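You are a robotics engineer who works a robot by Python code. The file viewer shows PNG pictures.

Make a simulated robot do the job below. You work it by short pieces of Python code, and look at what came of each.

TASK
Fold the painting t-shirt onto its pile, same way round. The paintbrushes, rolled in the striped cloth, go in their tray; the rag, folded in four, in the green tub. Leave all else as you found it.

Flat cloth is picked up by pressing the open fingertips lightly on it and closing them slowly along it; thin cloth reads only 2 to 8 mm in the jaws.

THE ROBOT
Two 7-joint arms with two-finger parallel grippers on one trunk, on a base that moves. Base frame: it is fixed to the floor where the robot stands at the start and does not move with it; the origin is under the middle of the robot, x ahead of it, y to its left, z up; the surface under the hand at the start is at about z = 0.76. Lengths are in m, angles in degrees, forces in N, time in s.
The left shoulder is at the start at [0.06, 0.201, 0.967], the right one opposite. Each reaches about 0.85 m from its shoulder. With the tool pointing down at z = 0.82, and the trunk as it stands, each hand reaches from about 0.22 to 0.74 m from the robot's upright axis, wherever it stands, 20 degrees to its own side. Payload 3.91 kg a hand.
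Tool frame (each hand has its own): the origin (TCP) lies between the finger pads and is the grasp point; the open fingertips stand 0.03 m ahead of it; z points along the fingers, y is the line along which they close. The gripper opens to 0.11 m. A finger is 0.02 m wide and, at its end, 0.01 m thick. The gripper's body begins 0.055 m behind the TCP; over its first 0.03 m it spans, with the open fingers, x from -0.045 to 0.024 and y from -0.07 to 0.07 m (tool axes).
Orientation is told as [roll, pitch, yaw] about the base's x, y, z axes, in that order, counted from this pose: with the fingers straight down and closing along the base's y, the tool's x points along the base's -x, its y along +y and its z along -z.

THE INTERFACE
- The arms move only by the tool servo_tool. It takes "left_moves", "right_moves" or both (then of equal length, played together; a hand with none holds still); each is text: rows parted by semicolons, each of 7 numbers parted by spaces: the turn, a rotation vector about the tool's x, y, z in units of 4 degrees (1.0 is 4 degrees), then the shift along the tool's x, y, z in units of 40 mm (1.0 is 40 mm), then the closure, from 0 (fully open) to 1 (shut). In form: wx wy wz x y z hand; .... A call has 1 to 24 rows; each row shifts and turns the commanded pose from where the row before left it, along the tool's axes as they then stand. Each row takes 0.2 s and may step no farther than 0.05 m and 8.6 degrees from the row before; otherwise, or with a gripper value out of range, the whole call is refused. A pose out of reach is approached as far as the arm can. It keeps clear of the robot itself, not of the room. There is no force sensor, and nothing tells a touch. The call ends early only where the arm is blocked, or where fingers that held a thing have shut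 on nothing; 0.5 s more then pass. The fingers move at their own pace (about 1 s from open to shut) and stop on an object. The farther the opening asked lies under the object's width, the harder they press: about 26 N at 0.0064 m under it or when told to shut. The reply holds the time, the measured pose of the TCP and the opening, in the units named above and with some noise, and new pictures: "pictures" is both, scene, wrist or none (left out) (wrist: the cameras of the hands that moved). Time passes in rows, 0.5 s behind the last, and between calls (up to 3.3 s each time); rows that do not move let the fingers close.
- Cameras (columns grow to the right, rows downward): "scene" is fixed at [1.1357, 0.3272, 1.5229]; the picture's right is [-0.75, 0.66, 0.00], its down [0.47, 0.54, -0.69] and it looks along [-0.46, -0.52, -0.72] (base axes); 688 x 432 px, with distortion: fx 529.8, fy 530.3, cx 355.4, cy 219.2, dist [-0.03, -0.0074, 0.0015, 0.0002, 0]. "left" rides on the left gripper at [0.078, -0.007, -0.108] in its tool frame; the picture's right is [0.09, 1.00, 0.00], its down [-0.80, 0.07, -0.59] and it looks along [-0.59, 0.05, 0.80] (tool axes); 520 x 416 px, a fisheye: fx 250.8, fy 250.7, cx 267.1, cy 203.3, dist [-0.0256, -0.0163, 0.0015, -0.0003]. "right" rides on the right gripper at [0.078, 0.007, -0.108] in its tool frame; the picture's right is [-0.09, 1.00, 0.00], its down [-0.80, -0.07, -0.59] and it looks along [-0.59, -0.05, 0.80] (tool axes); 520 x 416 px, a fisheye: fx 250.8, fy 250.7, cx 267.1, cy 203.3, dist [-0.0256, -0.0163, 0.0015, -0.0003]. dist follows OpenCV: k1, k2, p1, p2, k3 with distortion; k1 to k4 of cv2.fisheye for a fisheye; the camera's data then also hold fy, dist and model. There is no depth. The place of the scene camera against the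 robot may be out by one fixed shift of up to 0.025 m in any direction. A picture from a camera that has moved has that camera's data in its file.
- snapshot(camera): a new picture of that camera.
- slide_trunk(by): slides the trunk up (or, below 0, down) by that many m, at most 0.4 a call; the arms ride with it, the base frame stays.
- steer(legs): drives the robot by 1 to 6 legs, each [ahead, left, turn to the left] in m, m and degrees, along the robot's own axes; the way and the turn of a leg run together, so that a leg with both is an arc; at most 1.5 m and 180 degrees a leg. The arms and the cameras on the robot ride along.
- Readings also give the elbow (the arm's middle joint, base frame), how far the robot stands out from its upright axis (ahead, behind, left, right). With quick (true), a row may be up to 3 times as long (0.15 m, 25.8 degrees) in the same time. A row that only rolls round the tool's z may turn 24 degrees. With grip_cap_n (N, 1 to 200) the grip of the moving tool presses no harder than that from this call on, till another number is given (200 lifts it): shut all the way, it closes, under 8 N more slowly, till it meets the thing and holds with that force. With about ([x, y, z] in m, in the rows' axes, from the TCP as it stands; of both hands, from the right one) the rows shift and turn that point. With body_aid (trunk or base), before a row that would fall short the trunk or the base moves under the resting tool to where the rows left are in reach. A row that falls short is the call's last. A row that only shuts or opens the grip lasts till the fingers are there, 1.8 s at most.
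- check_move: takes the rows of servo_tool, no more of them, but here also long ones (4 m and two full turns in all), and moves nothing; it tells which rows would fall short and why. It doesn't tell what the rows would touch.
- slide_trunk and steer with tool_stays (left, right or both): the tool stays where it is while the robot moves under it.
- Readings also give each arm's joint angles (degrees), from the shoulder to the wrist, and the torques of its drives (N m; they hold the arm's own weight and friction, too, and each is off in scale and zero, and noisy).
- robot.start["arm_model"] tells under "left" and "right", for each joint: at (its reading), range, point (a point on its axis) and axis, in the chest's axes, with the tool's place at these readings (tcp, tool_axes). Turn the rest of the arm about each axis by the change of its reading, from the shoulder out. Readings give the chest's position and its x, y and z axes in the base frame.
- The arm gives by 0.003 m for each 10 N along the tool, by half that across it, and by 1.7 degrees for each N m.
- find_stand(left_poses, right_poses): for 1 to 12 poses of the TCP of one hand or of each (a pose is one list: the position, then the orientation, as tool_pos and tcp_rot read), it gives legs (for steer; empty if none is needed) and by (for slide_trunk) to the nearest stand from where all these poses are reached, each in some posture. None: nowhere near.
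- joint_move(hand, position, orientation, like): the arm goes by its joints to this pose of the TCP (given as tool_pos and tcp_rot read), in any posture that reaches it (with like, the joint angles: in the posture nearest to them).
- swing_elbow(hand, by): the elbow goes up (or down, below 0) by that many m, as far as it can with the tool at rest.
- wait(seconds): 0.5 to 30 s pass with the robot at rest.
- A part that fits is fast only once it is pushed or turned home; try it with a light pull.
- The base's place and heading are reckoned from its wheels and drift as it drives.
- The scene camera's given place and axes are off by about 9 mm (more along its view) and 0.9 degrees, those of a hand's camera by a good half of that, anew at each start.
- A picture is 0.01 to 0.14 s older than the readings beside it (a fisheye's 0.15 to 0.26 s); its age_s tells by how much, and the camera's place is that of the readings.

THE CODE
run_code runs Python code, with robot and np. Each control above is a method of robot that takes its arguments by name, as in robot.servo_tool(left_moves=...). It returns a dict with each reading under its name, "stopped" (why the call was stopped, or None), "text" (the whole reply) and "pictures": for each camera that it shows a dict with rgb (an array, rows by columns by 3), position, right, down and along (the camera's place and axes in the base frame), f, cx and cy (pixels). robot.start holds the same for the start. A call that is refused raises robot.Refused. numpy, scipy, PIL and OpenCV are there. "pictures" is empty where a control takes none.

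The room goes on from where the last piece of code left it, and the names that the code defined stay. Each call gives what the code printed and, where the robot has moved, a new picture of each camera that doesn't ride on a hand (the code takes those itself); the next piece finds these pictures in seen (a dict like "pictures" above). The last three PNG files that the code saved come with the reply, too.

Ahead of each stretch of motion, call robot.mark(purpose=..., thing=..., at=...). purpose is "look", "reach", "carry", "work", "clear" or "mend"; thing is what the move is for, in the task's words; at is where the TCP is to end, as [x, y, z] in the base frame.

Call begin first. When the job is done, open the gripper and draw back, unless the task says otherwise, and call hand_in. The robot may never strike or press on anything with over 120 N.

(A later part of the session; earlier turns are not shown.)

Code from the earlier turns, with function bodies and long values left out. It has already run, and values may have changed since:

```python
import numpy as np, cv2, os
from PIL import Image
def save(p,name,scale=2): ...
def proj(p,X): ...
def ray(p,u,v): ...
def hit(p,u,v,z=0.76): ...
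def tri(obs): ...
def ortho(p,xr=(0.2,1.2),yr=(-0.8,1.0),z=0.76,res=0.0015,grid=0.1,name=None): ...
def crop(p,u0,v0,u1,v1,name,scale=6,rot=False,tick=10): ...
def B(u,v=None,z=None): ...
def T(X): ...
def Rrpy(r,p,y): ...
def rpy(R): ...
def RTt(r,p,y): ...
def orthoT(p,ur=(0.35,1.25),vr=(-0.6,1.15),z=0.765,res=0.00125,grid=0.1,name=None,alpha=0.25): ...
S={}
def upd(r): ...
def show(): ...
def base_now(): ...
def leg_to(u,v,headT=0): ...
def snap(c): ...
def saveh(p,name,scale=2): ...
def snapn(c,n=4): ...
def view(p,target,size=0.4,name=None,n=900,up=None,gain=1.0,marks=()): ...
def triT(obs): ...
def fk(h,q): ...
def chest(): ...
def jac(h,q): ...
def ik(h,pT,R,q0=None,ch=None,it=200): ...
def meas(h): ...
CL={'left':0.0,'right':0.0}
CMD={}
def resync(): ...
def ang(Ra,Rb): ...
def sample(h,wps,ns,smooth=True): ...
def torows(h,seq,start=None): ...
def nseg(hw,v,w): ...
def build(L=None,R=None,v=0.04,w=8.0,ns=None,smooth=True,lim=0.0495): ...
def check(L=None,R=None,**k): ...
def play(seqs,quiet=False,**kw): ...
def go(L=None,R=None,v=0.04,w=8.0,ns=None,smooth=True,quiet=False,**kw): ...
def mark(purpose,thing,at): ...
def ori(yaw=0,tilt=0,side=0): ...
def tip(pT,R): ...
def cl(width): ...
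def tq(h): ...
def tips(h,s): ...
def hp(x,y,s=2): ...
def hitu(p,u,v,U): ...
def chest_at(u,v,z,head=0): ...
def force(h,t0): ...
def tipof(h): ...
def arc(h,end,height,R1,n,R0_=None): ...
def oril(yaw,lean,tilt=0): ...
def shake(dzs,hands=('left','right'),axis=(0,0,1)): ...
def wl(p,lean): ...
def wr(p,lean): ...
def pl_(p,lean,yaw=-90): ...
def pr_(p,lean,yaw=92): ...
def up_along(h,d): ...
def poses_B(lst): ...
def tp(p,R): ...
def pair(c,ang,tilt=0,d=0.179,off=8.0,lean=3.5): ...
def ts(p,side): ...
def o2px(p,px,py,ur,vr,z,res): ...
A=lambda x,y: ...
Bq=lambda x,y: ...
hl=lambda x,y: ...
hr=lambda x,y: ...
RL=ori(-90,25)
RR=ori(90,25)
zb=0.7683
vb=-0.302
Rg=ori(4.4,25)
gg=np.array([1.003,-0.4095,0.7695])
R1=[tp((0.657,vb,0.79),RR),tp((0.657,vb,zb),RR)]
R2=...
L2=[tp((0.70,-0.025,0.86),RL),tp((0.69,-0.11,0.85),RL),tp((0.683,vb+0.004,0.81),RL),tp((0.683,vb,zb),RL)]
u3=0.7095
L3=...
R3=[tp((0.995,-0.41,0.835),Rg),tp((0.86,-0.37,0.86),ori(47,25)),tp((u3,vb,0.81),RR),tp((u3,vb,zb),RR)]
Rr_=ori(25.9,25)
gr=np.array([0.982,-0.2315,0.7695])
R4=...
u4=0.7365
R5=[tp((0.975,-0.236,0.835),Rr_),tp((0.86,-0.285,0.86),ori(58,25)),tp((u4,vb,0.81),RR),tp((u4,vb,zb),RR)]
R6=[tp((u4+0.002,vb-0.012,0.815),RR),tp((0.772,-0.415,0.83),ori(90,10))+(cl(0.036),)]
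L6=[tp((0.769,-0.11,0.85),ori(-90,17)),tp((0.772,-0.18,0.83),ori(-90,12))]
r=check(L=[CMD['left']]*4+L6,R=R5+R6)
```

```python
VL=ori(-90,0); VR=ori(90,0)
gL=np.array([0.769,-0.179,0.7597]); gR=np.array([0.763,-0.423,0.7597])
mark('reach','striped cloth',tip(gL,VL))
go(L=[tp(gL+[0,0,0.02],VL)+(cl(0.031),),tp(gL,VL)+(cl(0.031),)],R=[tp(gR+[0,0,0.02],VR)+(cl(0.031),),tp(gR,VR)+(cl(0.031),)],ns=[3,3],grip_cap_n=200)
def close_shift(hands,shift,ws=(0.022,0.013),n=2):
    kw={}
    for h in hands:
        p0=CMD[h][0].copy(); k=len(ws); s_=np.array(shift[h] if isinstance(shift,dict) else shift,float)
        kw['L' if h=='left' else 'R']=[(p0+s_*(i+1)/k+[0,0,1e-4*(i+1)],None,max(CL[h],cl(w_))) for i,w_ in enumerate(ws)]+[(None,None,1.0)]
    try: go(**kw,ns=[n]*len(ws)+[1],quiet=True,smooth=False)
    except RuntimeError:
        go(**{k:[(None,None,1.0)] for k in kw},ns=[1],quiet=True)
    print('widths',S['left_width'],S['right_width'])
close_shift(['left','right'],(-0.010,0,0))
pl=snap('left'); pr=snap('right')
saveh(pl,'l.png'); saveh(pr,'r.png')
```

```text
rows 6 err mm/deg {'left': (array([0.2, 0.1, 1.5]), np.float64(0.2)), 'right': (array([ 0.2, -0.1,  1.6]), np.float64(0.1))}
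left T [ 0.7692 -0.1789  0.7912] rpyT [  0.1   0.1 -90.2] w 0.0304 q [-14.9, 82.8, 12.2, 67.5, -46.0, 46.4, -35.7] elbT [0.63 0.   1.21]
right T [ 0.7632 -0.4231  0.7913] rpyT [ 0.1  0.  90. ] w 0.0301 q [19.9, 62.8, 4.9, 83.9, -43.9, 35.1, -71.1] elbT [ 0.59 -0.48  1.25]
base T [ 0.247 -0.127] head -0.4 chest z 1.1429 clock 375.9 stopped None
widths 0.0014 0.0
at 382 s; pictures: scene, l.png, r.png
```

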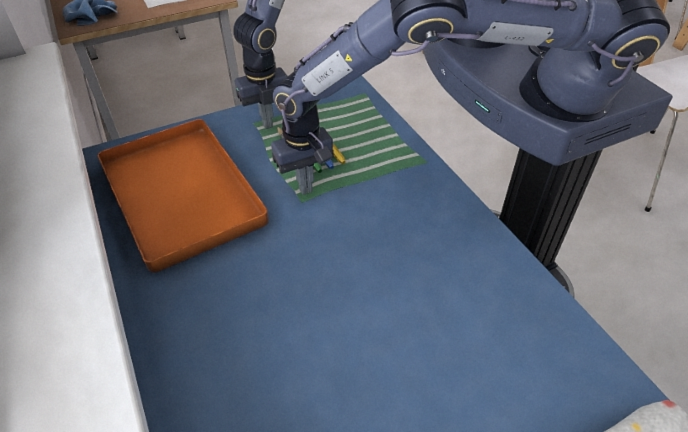

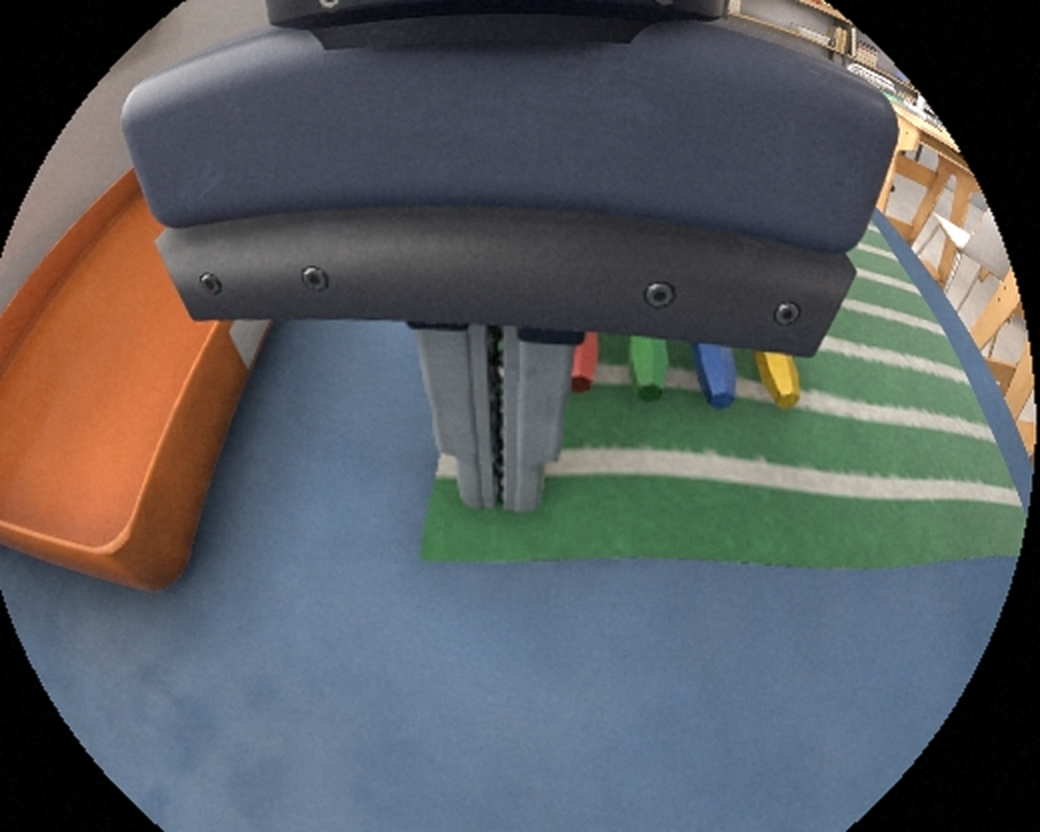

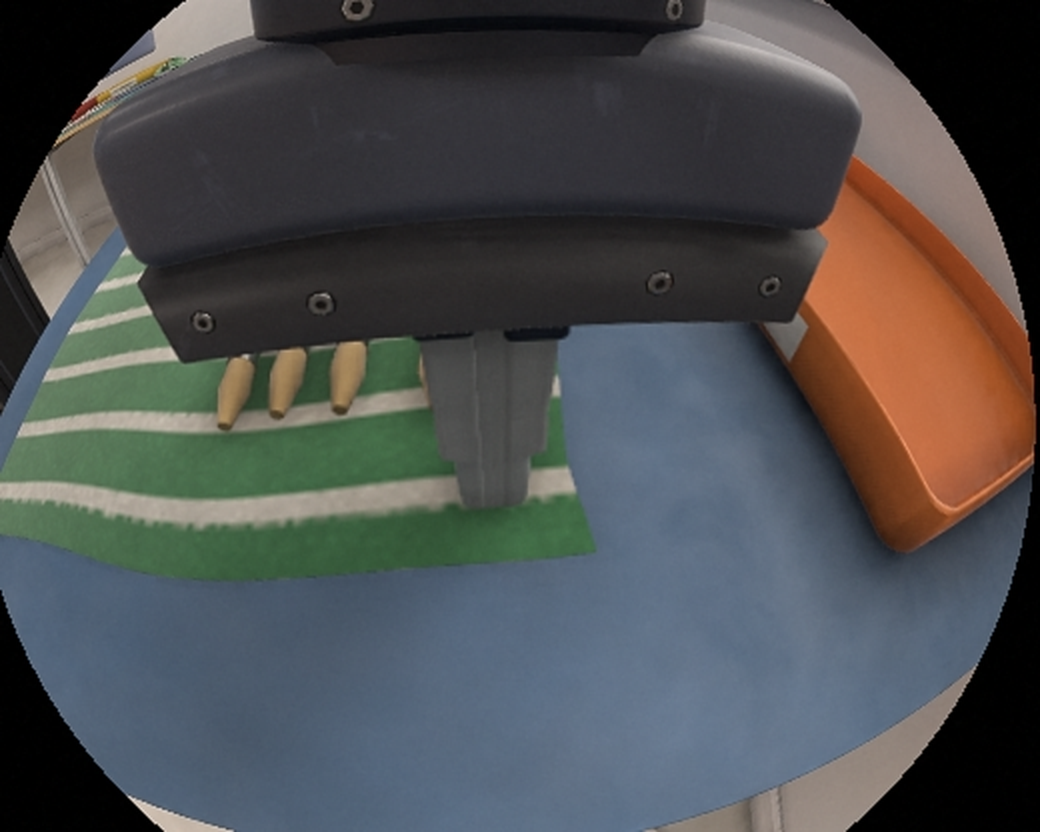

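```python
pl=snapn('left',3); pr=snapn('right',3); ps=snapn('scene',4)
orthoT(pl,(0.50,0.90),(-0.38,-0.08),z=0.762,res=0.0005,grid=0.05,name='a.png',alpha=0.15)
orthoT(pr,(0.50,0.90),(-0.52,-0.22),z=0.762,res=0.0005,grid=0.05,name='b.png',alpha=0.15)
q=view(pl,(0.76,-0.17,0.763),0.10,'c.png',up=(0,-1,1),gain=1.4)
print(tipof('left'),meas('left')[0],meas('right')[0])
```

```text
[ 0.759  -0.179   0.7599] [ 0.75957679 -0.17842182  0.7912    ] [ 0.75433509 -0.4234958   0.7913    ]
at 382 s; pictures: a.png, b.png, c.png
```

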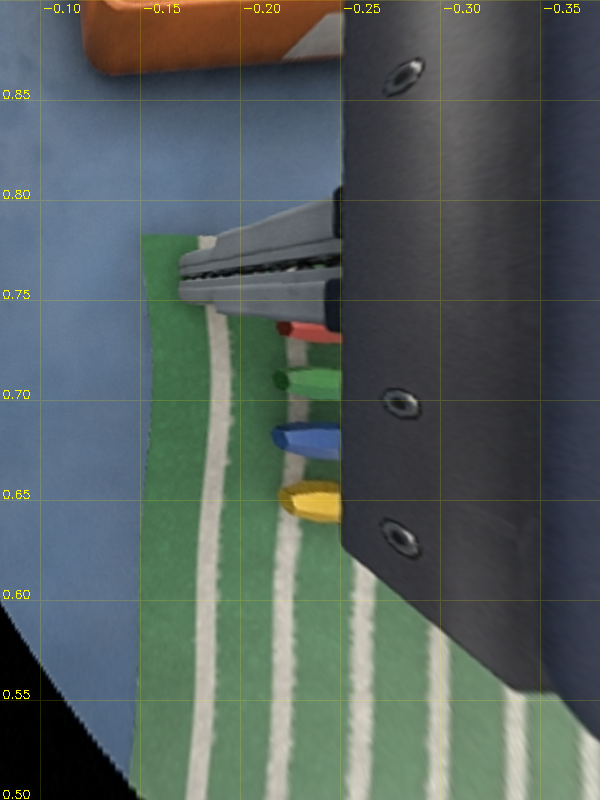

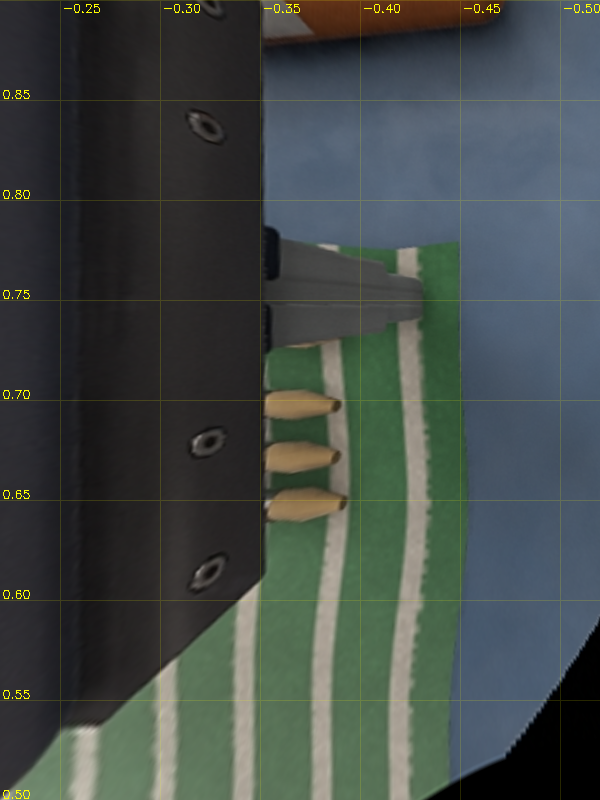

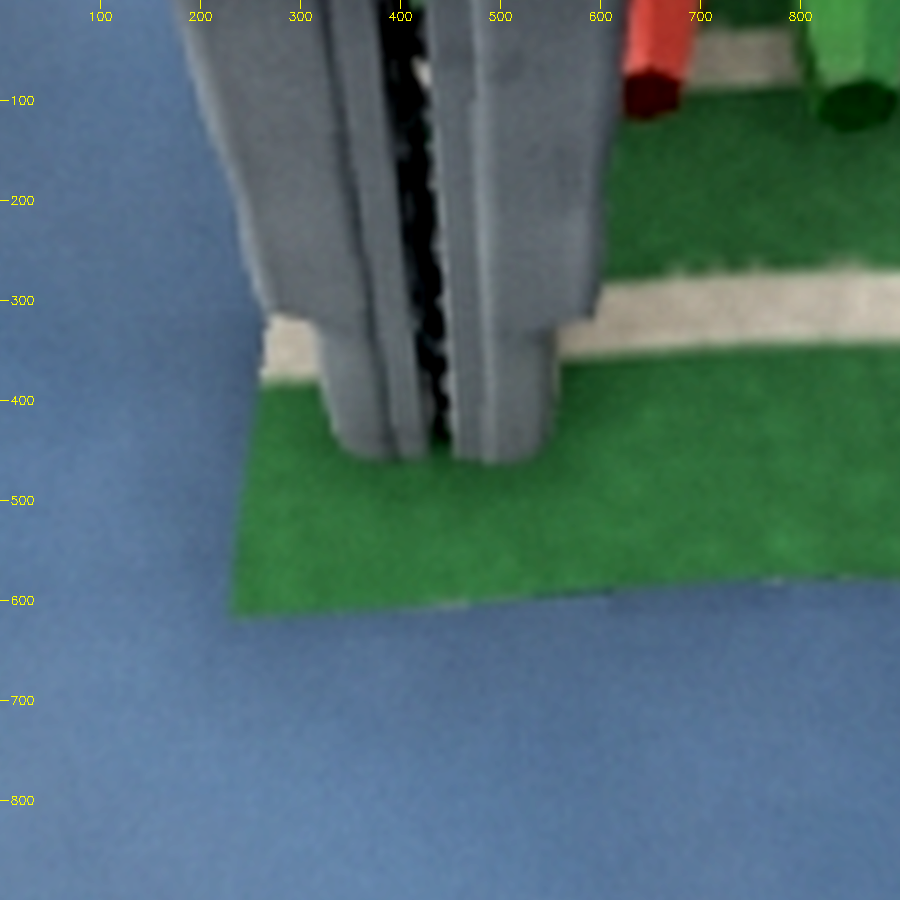

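```python
mark('mend','striped cloth',CMD['right'][0]+[0,0,0.015])
go(L=[(CMD['left'][0]+[-0.002,0,0.015],None,None)],R=[(CMD['right'][0]+[0.003,0,0.012],None,cl(0.05))],ns=[3])
pl=snap('left'); pr=snap('right')
saveh(pl,'l.png'); saveh(pr,'r.png')
```

```text
rows 3 err mm/deg {'left': (array([ 0.2,  0.1, -0.1]), np.float64(0.3)), 'right': (array([ 0.1,  0.2, -0.5]), np.float64(0.3))}
left T [ 0.7572 -0.1789  0.8048] rpyT [ -0.1   0.2 -90.2] w 0.0 q [-14.9, 80.3, 13.4, 71.6, -47.7, 46.4, -32.9] elbT [0.63 0.01 1.23]
right T [ 0.7561 -0.4228  0.8014] rpyT [ 0.1 -0.3 90.1] w 0.0499 q [20.0, 60.7, 5.0, 86.5, -43.8, 34.7, -71.1] elbT [ 0.59 -0.48  1.26]
base T [ 0.247 -0.127] head -0.4 chest z 1.1436 clock 384.2 stopped None
at 384 s; pictures: scene, l.png, r.png
```

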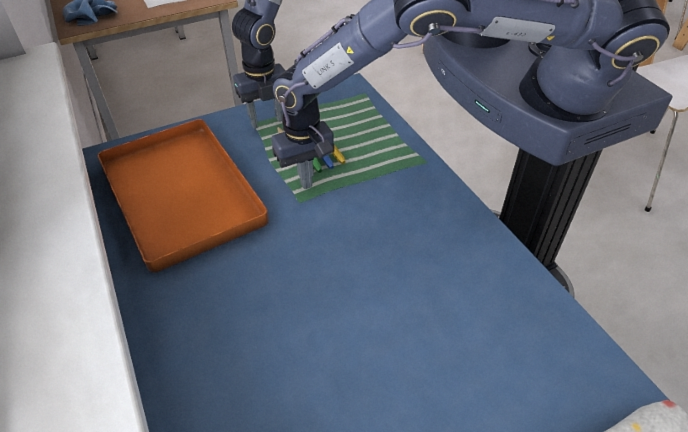

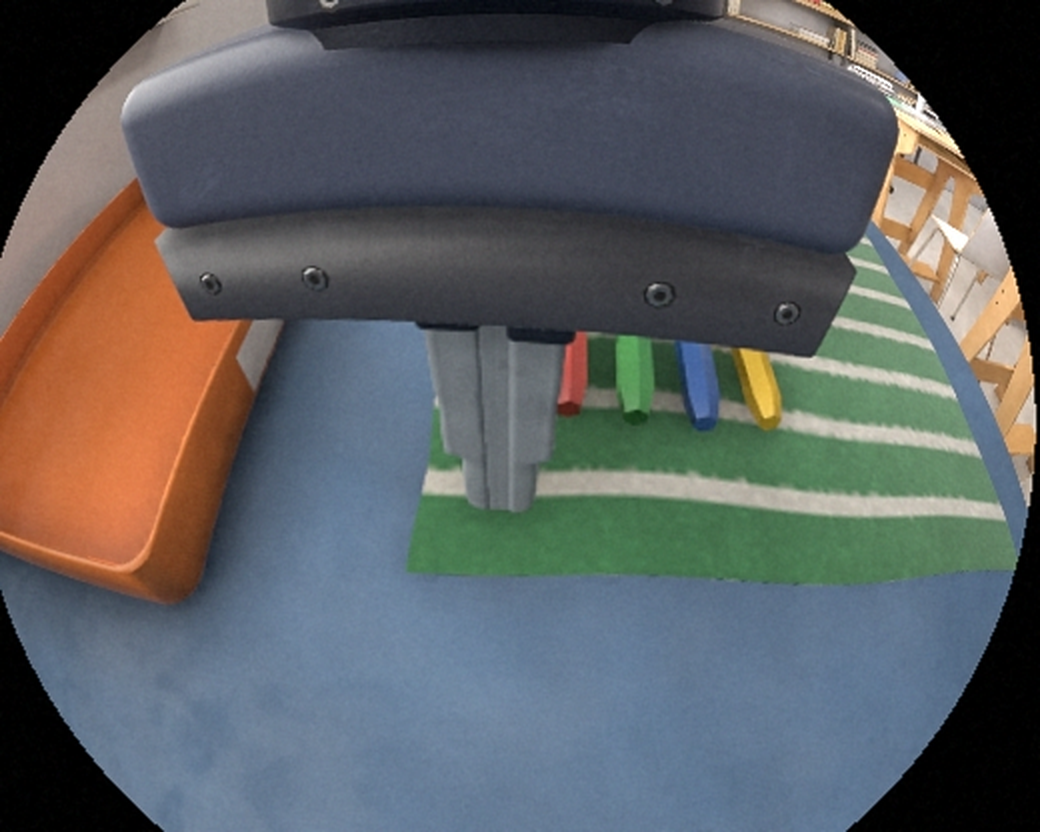

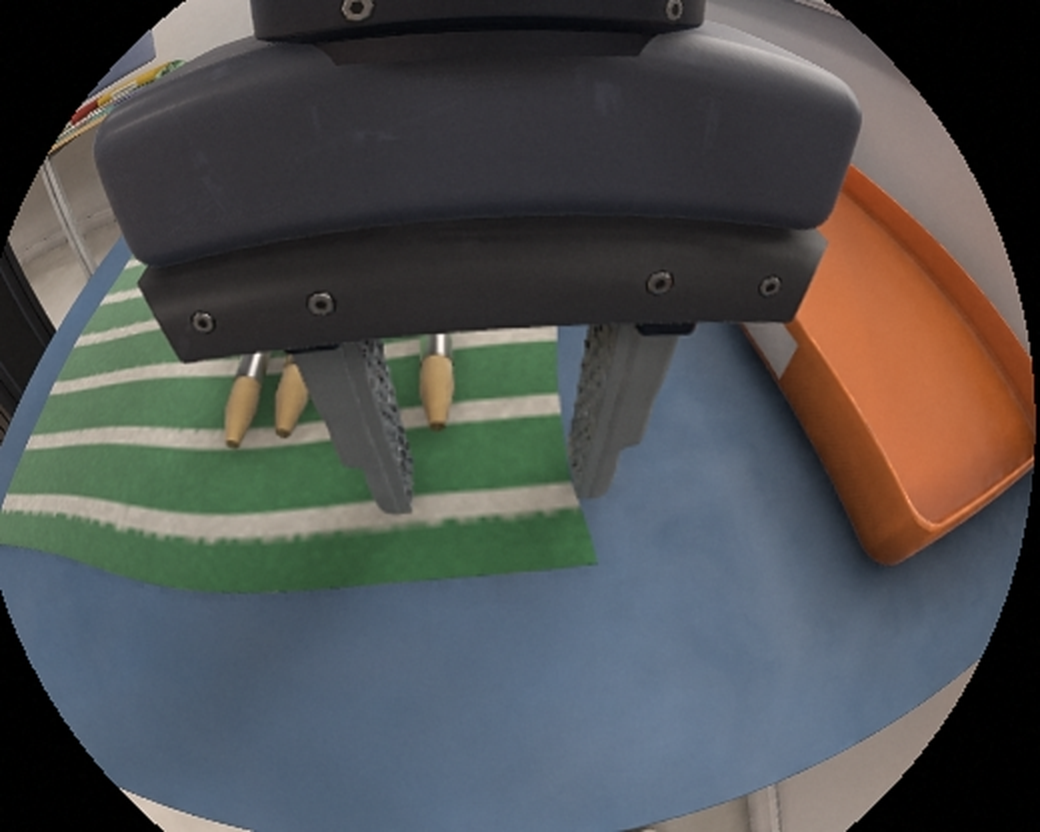

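```python
w0=0.056
gL=np.array([0.789+0.006-w0/2,-0.175,0.7592]); gR=np.array([0.782+0.006-w0/2,-0.426,0.7592])
mark('mend','striped cloth',tip(gL,VL))
go(L=[tp(gL+[0,0,0.012],VL)+(cl(w0),),tp(gL,VL)+(cl(w0),)],R=[tp(gR+[0,0,0.012],VR)+(cl(w0),),tp(gR,VR)+(cl(w0),)],ns=[4,3])
def close_to(hands,w1,shift=(0,0,0),step=0.004):
    kw={}
    for h in hands:
        w_=0.11*(1-CL[h]); n=max(1,int(np.ceil((w_-w1)/step)))
        kw['L' if h=='left' else 'R']=[(CMD[h][0]+np.array(shift,float)+[0,0,1e-4],None,cl(w1))]
    try: go(**kw,ns=[n],quiet=True,smooth=False)
    except RuntimeError: pass
    print('widths',S['left_width'],S['right_width'])
close_to(['left','right'],0.028,shift=(-0.006,0,0))
pl=snap('left'); pr=snap('right')
saveh(pl,'l.png'); saveh(pr,'r.png')
```

```text
rows 7 err mm/deg {'left': (array([0.3, 0.5, 2. ]), np.float64(0.2)), 'right': (array([0.2, 0.5, 2. ]), np.float64(0.1))}
left T [ 0.7673 -0.1745  0.7912] rpyT [  0.1   0.1 -90.1] w 0.0562 q [-13.9, 82.6, 13.1, 68.5, -47.8, 46.3, -34.8] elbT [0.64 0.01 1.21]
right T [ 0.7602 -0.4255  0.7912] rpyT [ 0.  -0.1 90.1] w 0.0547 q [20.3, 62.6, 4.8, 84.4, -44.0, 34.5, -71.4] elbT [ 0.59 -0.48  1.25]
base T [ 0.247 -0.127] head -0.4 chest z 1.1439 clock 385.9 stopped None
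widths 0.0274 0.028
at 390 s; pictures: scene, l.png, r.png
```

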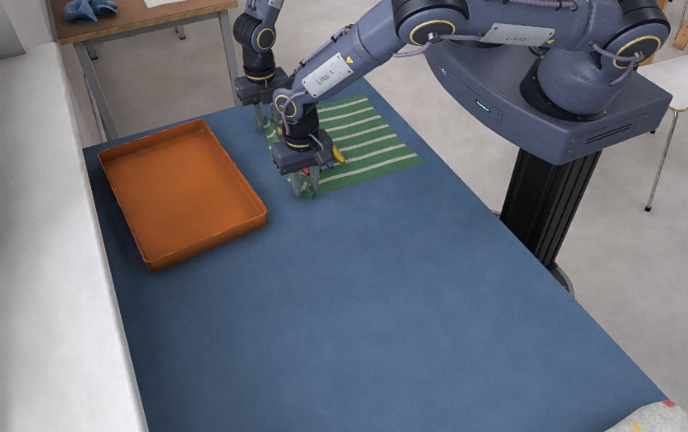

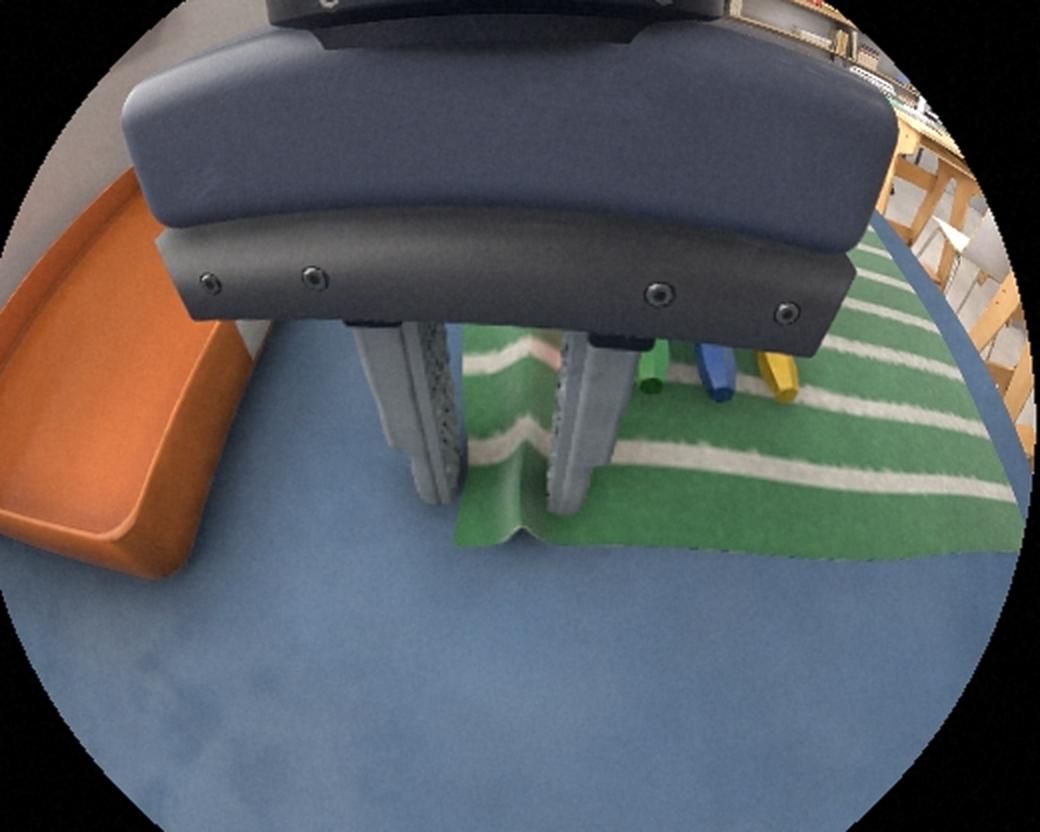

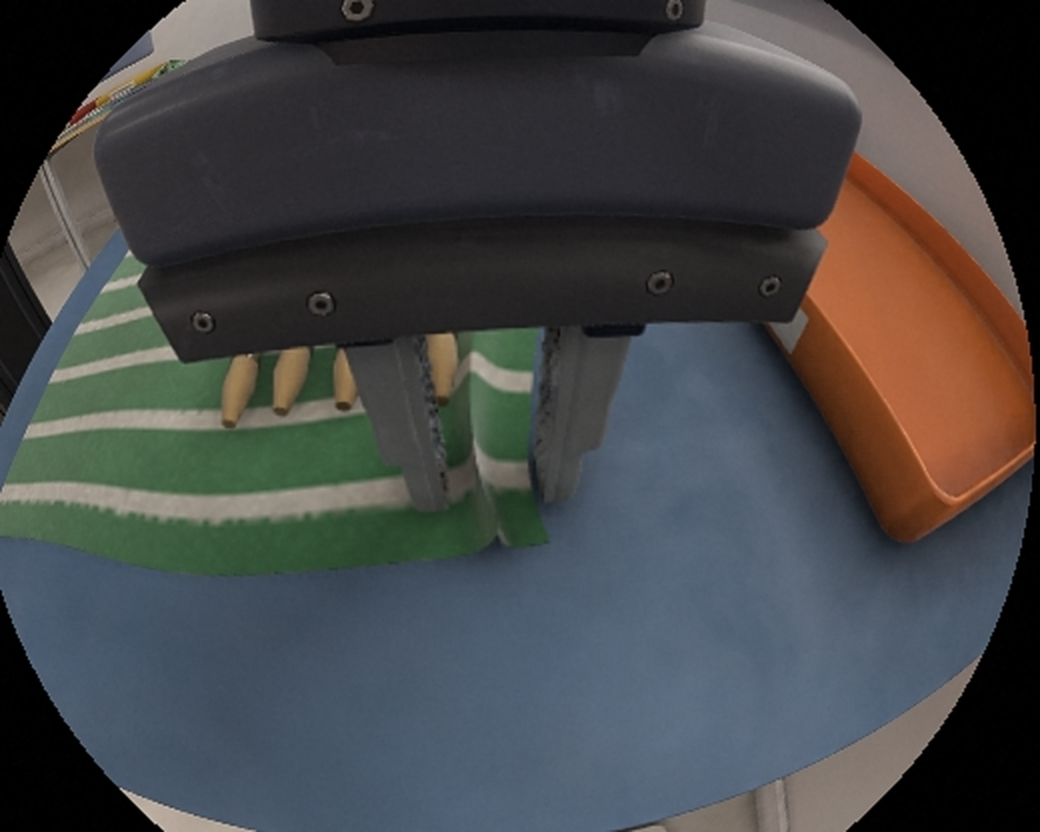

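```python
close_shift(['left','right'],(-0.006,0,0),ws=(0.02,0.013))
print(tipof('left'),tipof('right'))
pl=snap('left'); pr=snap('right')
saveh(pl,'l.png'); saveh(pr,'r.png')
```

```text
widths 0.0034 0.0026
[ 0.755  -0.175   0.7595] [ 0.748  -0.426   0.7595]
at 396 s; pictures: scene, l.png, r.png
```

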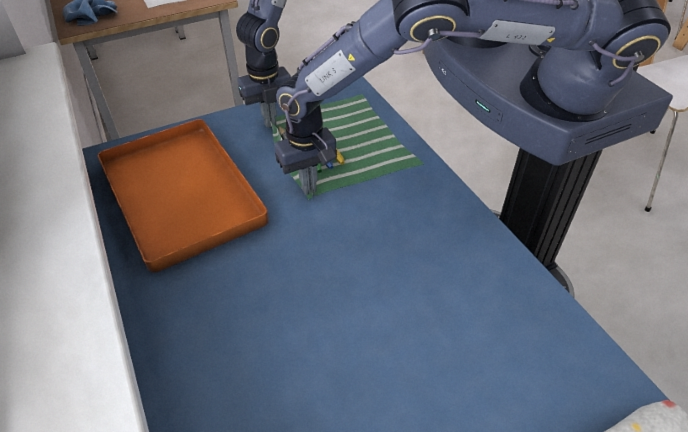

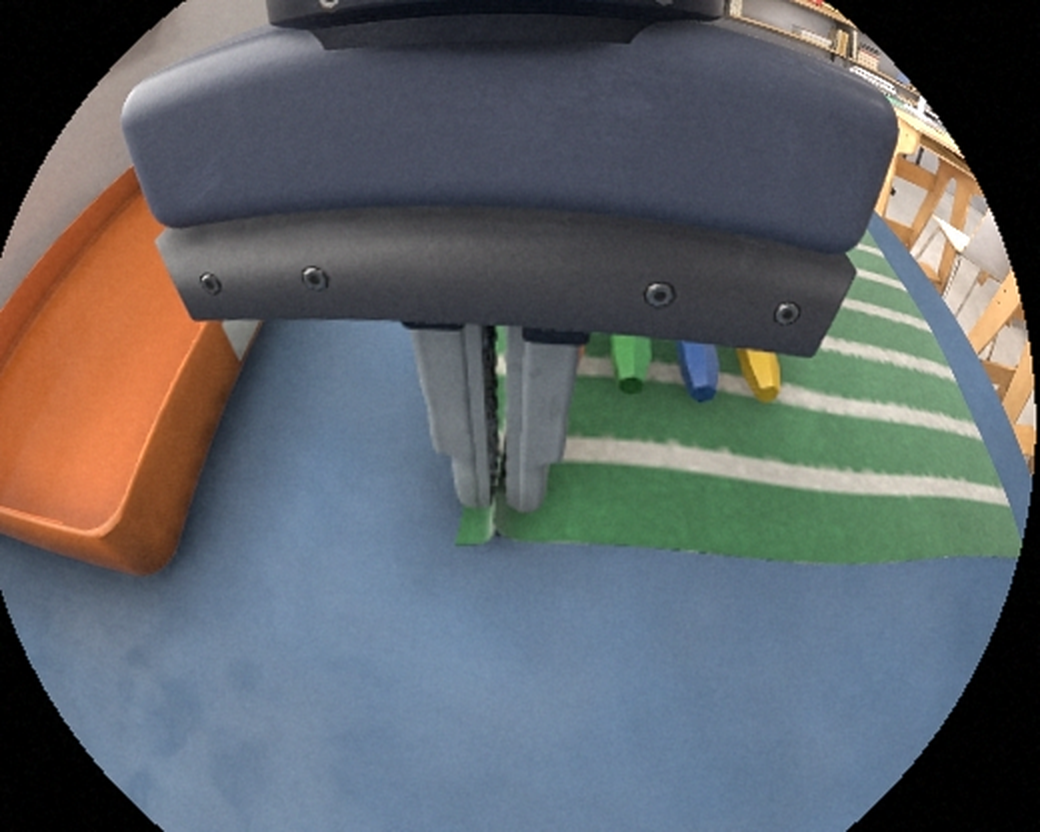

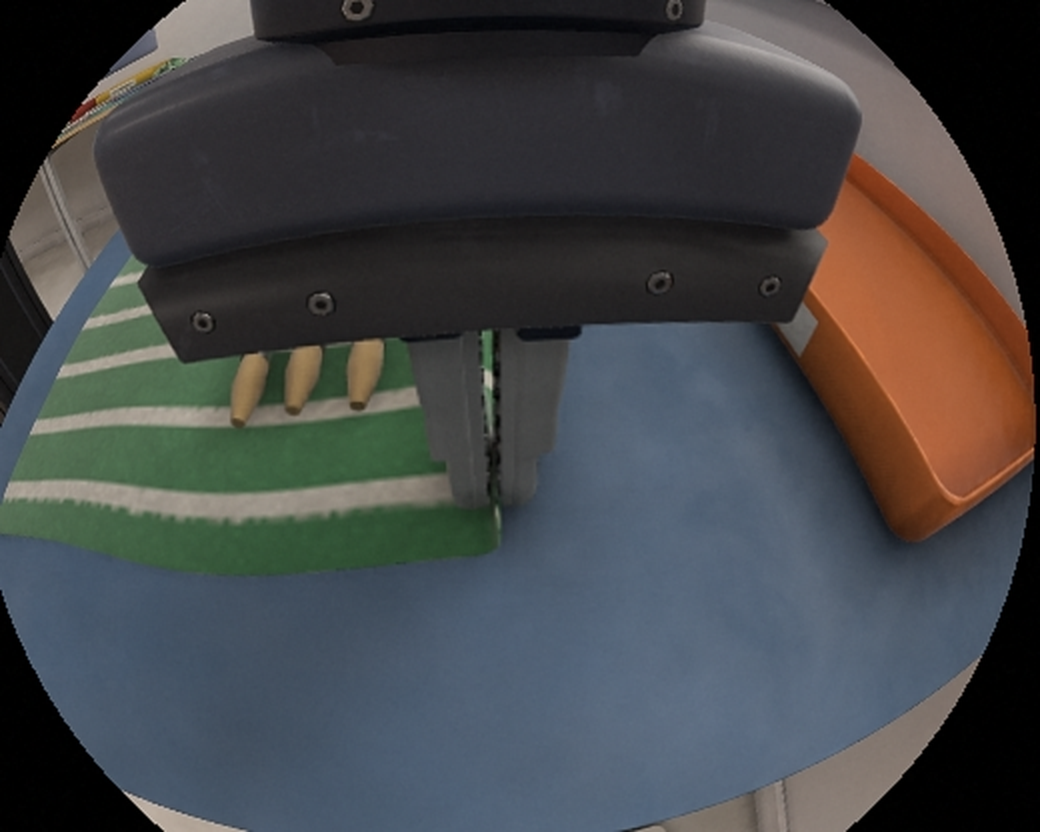

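```python
def both(u,z,lean=0,vl=-0.172,vr=-0.429,du=0.002,tilt=0):
    return tp((u+du,vl,z),oril(-90,lean,tilt)),tp((u-du,vr,z),oril(90,lean,tilt))
Wf=[both(0.747,0.782,0,-0.1735,-0.4275,0.003),both(0.722,0.808,4)]
mark('work','paintbrushes in the striped cloth',(0.66,-0.3,0.81))
go(L=[w[0] for w in Wf],R=[w[1] for w in Wf],ns=[4,5])
ps=snap('scene'); pl=snap('left'); pr=snap('right')
saveh(pl,'l.png'); saveh(pr,'r.png'); q=view(ps,(0.68,-0.3,0.78),0.4,'a.png',up=(0,0,1))
```

```text
rows 9 err mm/deg {'left': (array([-0.3,  0.2,  0.6]), np.float64(0.3)), 'right': (array([-0.5,  1.7, -0.3]), np.float64(0.3))}
left T [ 0.7216 -0.1718  0.8385] rpyT [  3.8  -0.1 -89.8] w 0.0024 q [-19.4, 71.3, 9.4, 86.3, -50.6, 38.6, -22.9] elbT [0.61 0.01 1.28]
right T [ 0.7174 -0.4273  0.8376] rpyT [-3.9 -0.3 89.9] w 0.0022 q [19.7, 50.9, 2.7, 100.6, -48.9, 26.4, -65.0] elbT [ 0.56 -0.49  1.31]
base T [ 0.247 -0.127] head -0.4 chest z 1.1435 clock 398.3 stopped None
at 398 s; pictures: scene, l.png, r.png, a.png
```

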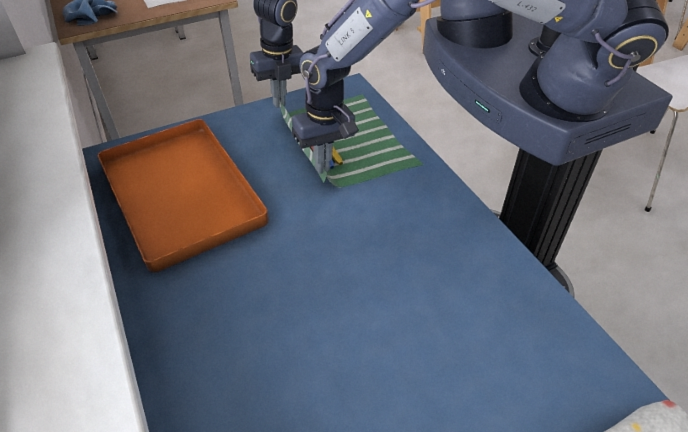

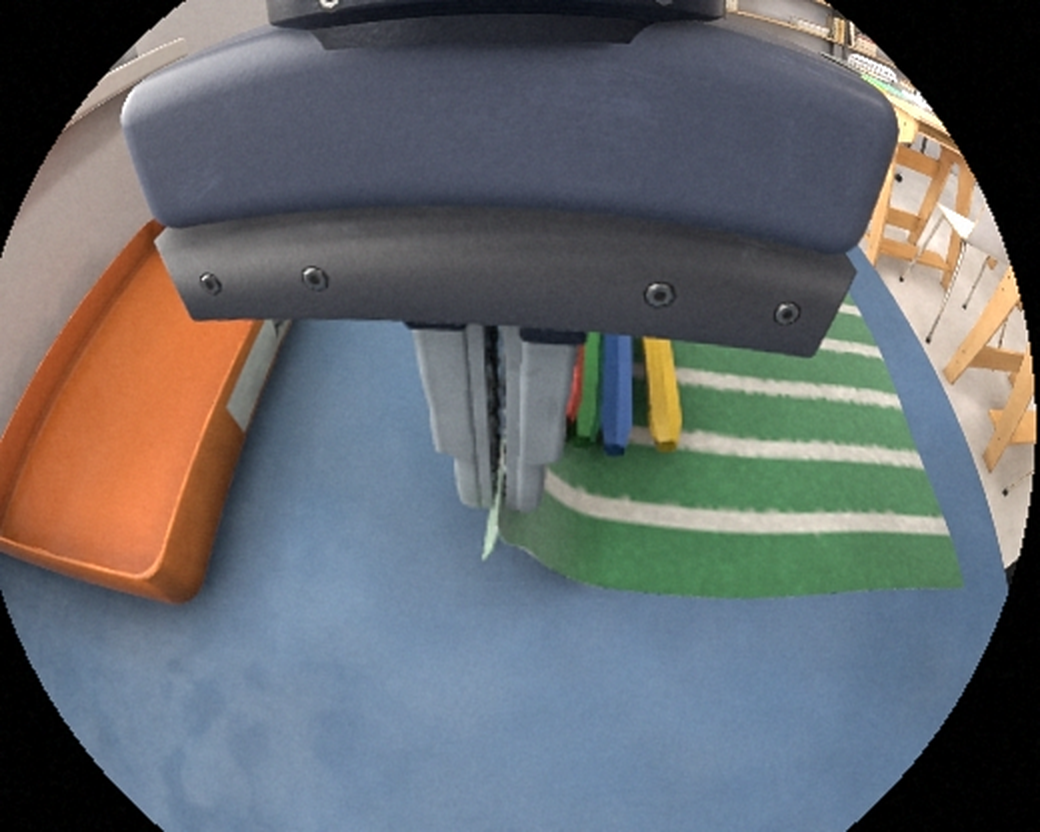

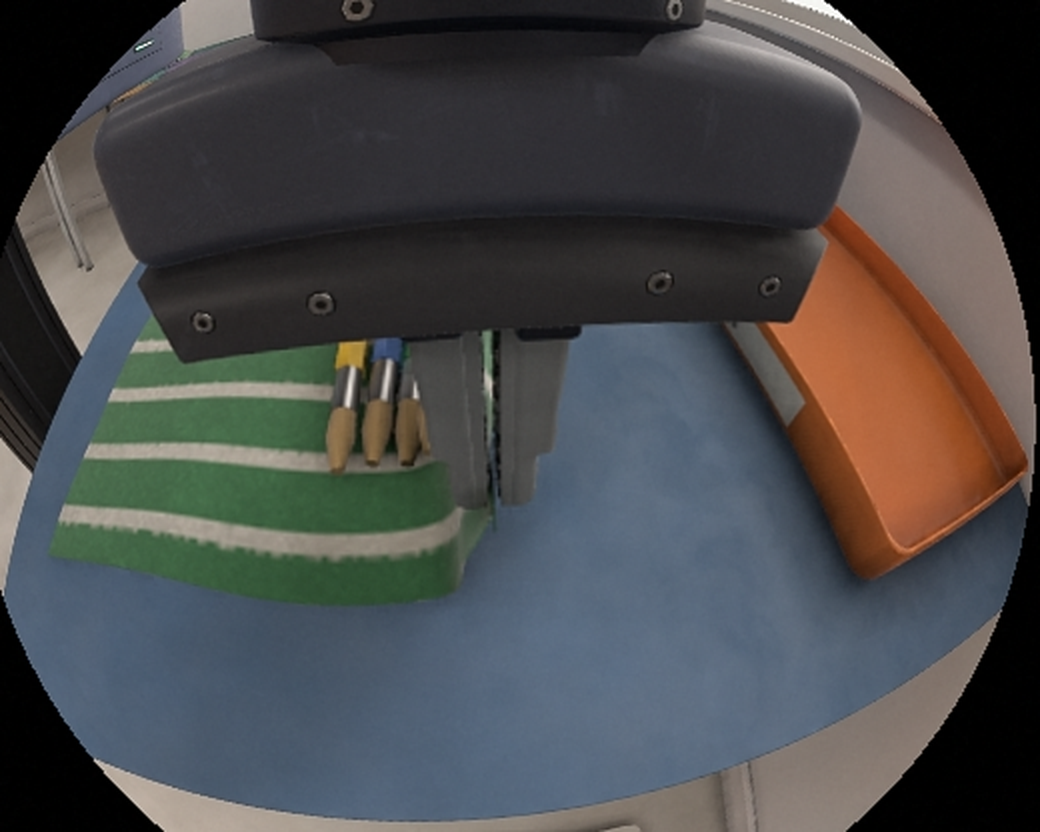

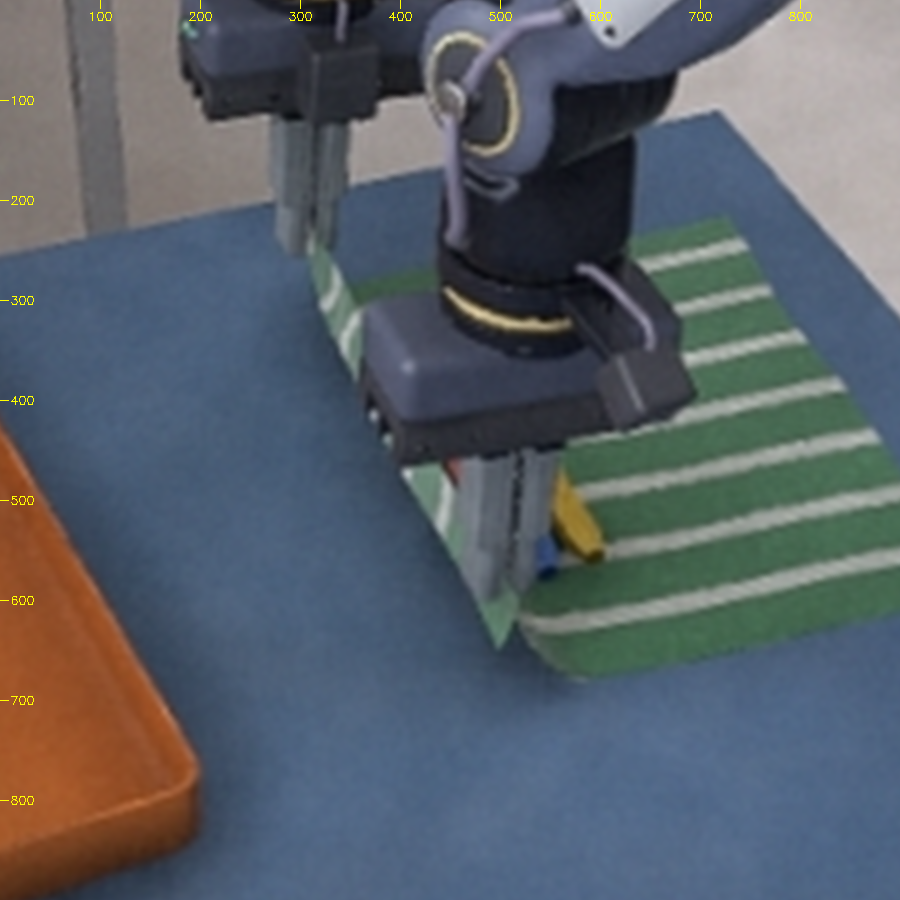

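```python
Wf=[both(0.688,0.815,14),both(0.652,0.792,25)]
go(L=[w[0] for w in Wf],R=[w[1] for w in Wf],ns=[4,4])
ps=snapn('scene',2); pl=snapn('left',2); pr=snapn('right',2)
saveh(pl,'l.png'); saveh(pr,'r.png'); q=view(ps,(0.66,-0.3,0.78),0.4,'a.png',up=(0,0,1))
```

```text
rows 8 err mm/deg {'left': (array([-0.6, -0.2,  0.9]), np.float64(0.5)), 'right': (array([-0.2,  0.7,  0. ]), np.float64(0.4))}
left T [ 0.6407 -0.1722  0.8201] rpyT [ 25.1  -0.4 -90.3] w 0.0024 q [-78.0, 89.9, -43.3, 111.1, -58.1, -16.1, 34.3] elbT [ 0.38 -0.24  1.26]
right T [ 0.6371 -0.4283  0.8192] rpyT [-25.   -0.2  90.3] w 0.0022 q [-10.2, 65.3, -45.6, 126.6, -37.3, -41.3, -60.7] elbT [ 0.61 -0.33  1.3 ]
base T [ 0.247 -0.127] head -0.4 chest z 1.1432 clock 400.3 stopped None
at 404 s; pictures: scene, l.png, r.png, a.png
```

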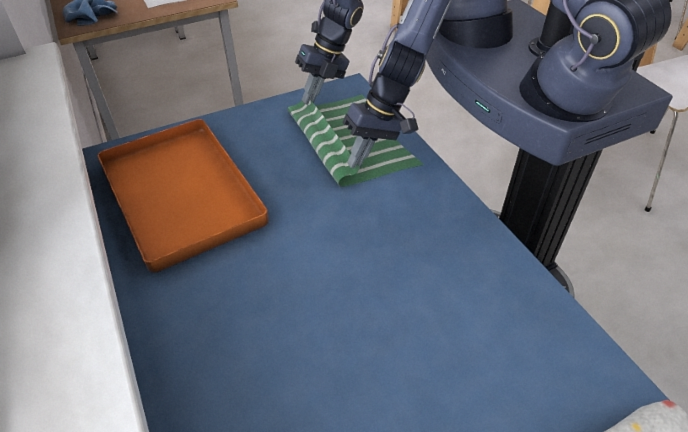

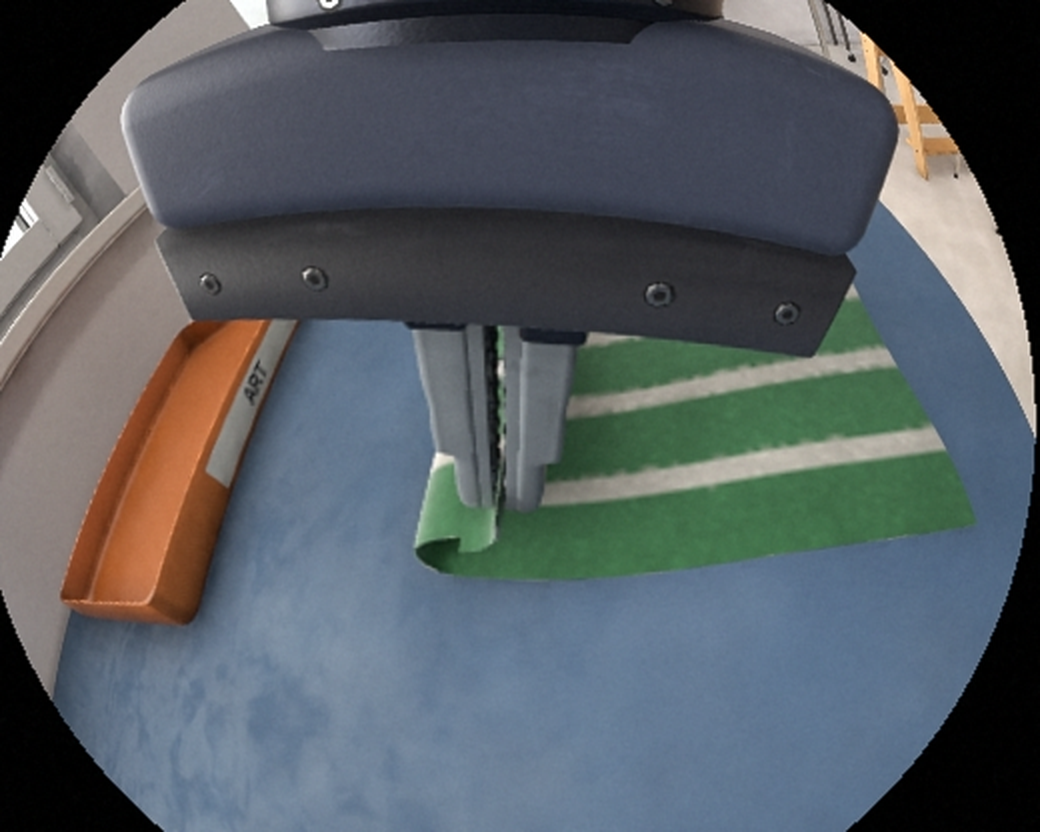

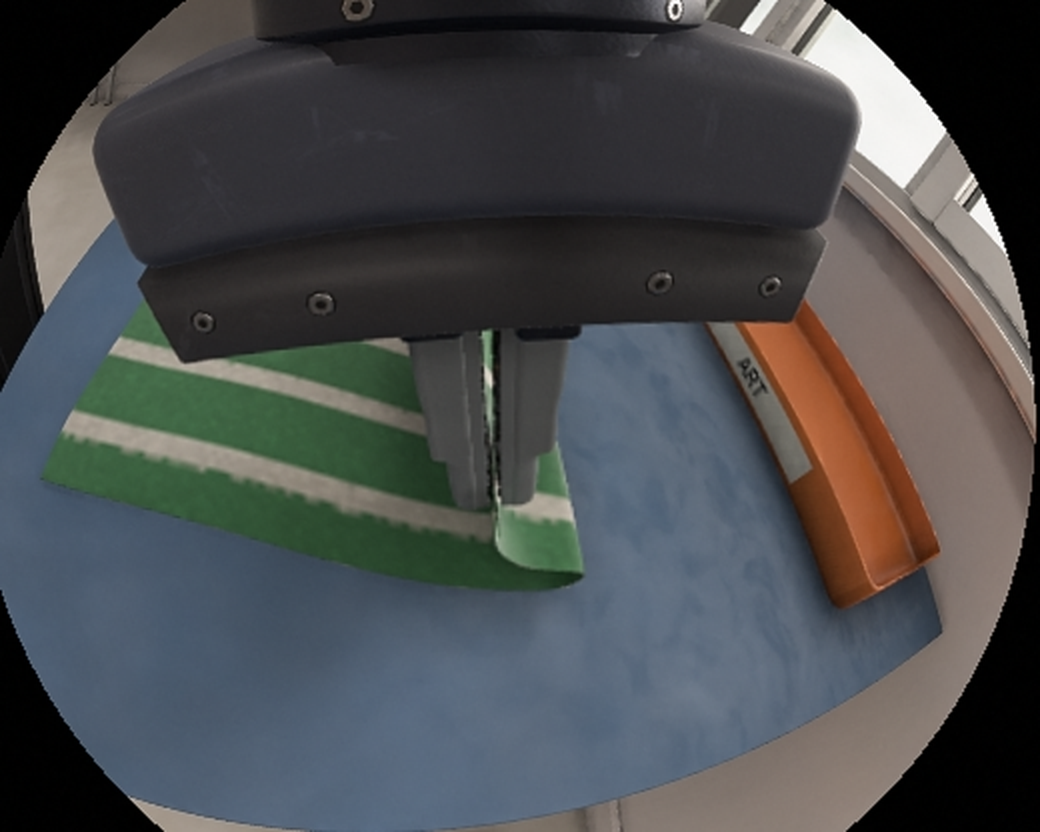

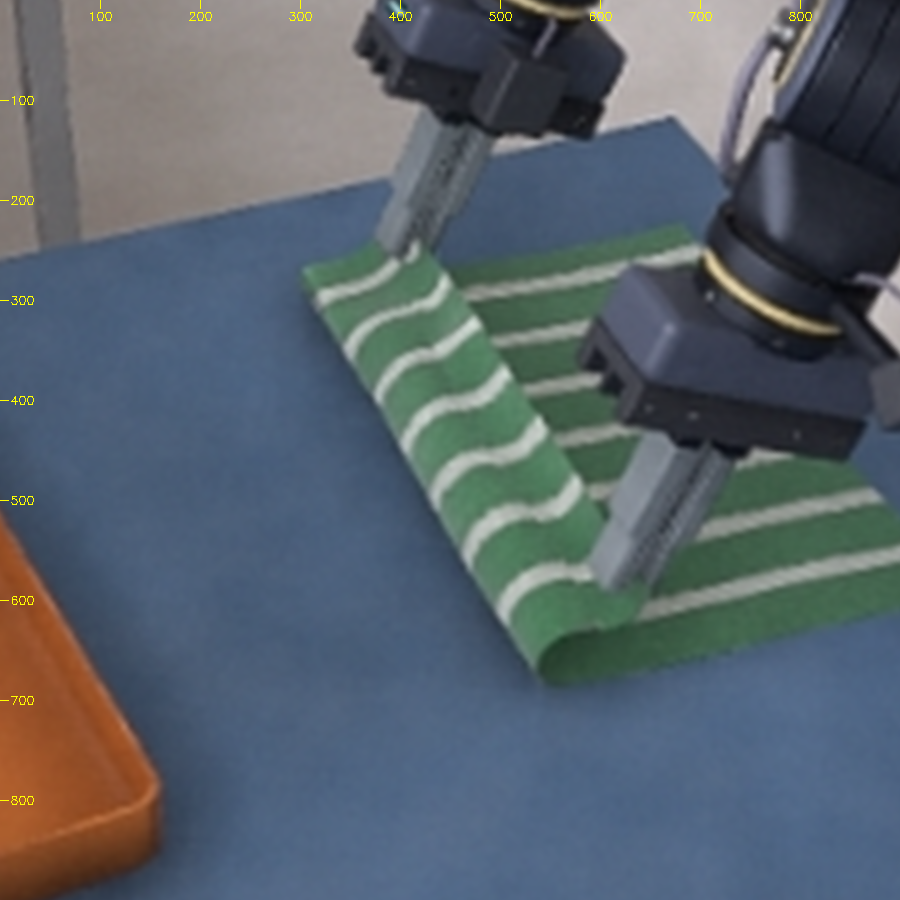

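```python
a,b=both(0.637,0.772,20)
go(L=[a,(None,None,cl(0.018))],R=[b,(None,None,cl(0.018))],ns=[3,1],quiet=True)
mark('clear','paintbrushes in the striped cloth',(0.63,-0.3,0.85))
a,b=both(0.618,0.80,17); c,d=both(0.64,0.85,5)
go(L=[a,c],R=[b,d],ns=[3,3])
ps=snapn('scene',2); pl=snapn('left',2); pr=snapn('right',2)
saveh(pl,'l.png'); saveh(pr,'r.png'); q=view(ps,(0.66,-0.3,0.78),0.4,'a.png',up=(0,0,1))
for px in [(585,152),(648,210),(560,143),(510,104),(485,85),(636,112),(653,132)]: print(px,np.round(T(hit(ps,*px,0.0)),2))
```

```text
rows 6 err mm/deg {'left': (array([0.3, 0.7, 0.4]), np.float64(0.2)), 'right': (array([-0.6,  0. , -0.5]), np.float64(0.1))}
left T [ 0.6397 -0.1713  0.8803] rpyT [  4.9  -0.1 -90.2] w 0.0184 q [-26.6, 61.3, 8.9, 104.7, -55.6, 33.8, -7.5] elbT [0.58 0.   1.34]
right T [ 0.6348 -0.429   0.8794] rpyT [-5.  -0.1 90. ] w 0.0184 q [23.4, 37.9, 4.0, 119.9, -63.7, 21.5, -51.6] elbT [ 0.5  -0.5   1.37]
base T [ 0.247 -0.127] head -0.4 chest z 1.1434 clock 411.2 stopped None
(585, 152) [-0.78 -0.62  0.  ]
(648, 210) [-0.74 -0.22  0.  ]
(560, 143) [-0.72 -0.72 -0.  ]
(510, 104) [-0.71 -1.09  0.  ]
(485, 85) [-0.71 -1.29  0.  ]
(636, 112) [-1.24 -0.75  0.  ]
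(653, 132) [-1.19 -0.59  0.  ]
at 411 s; pictures: scene, l.png, r.png, a.png
```

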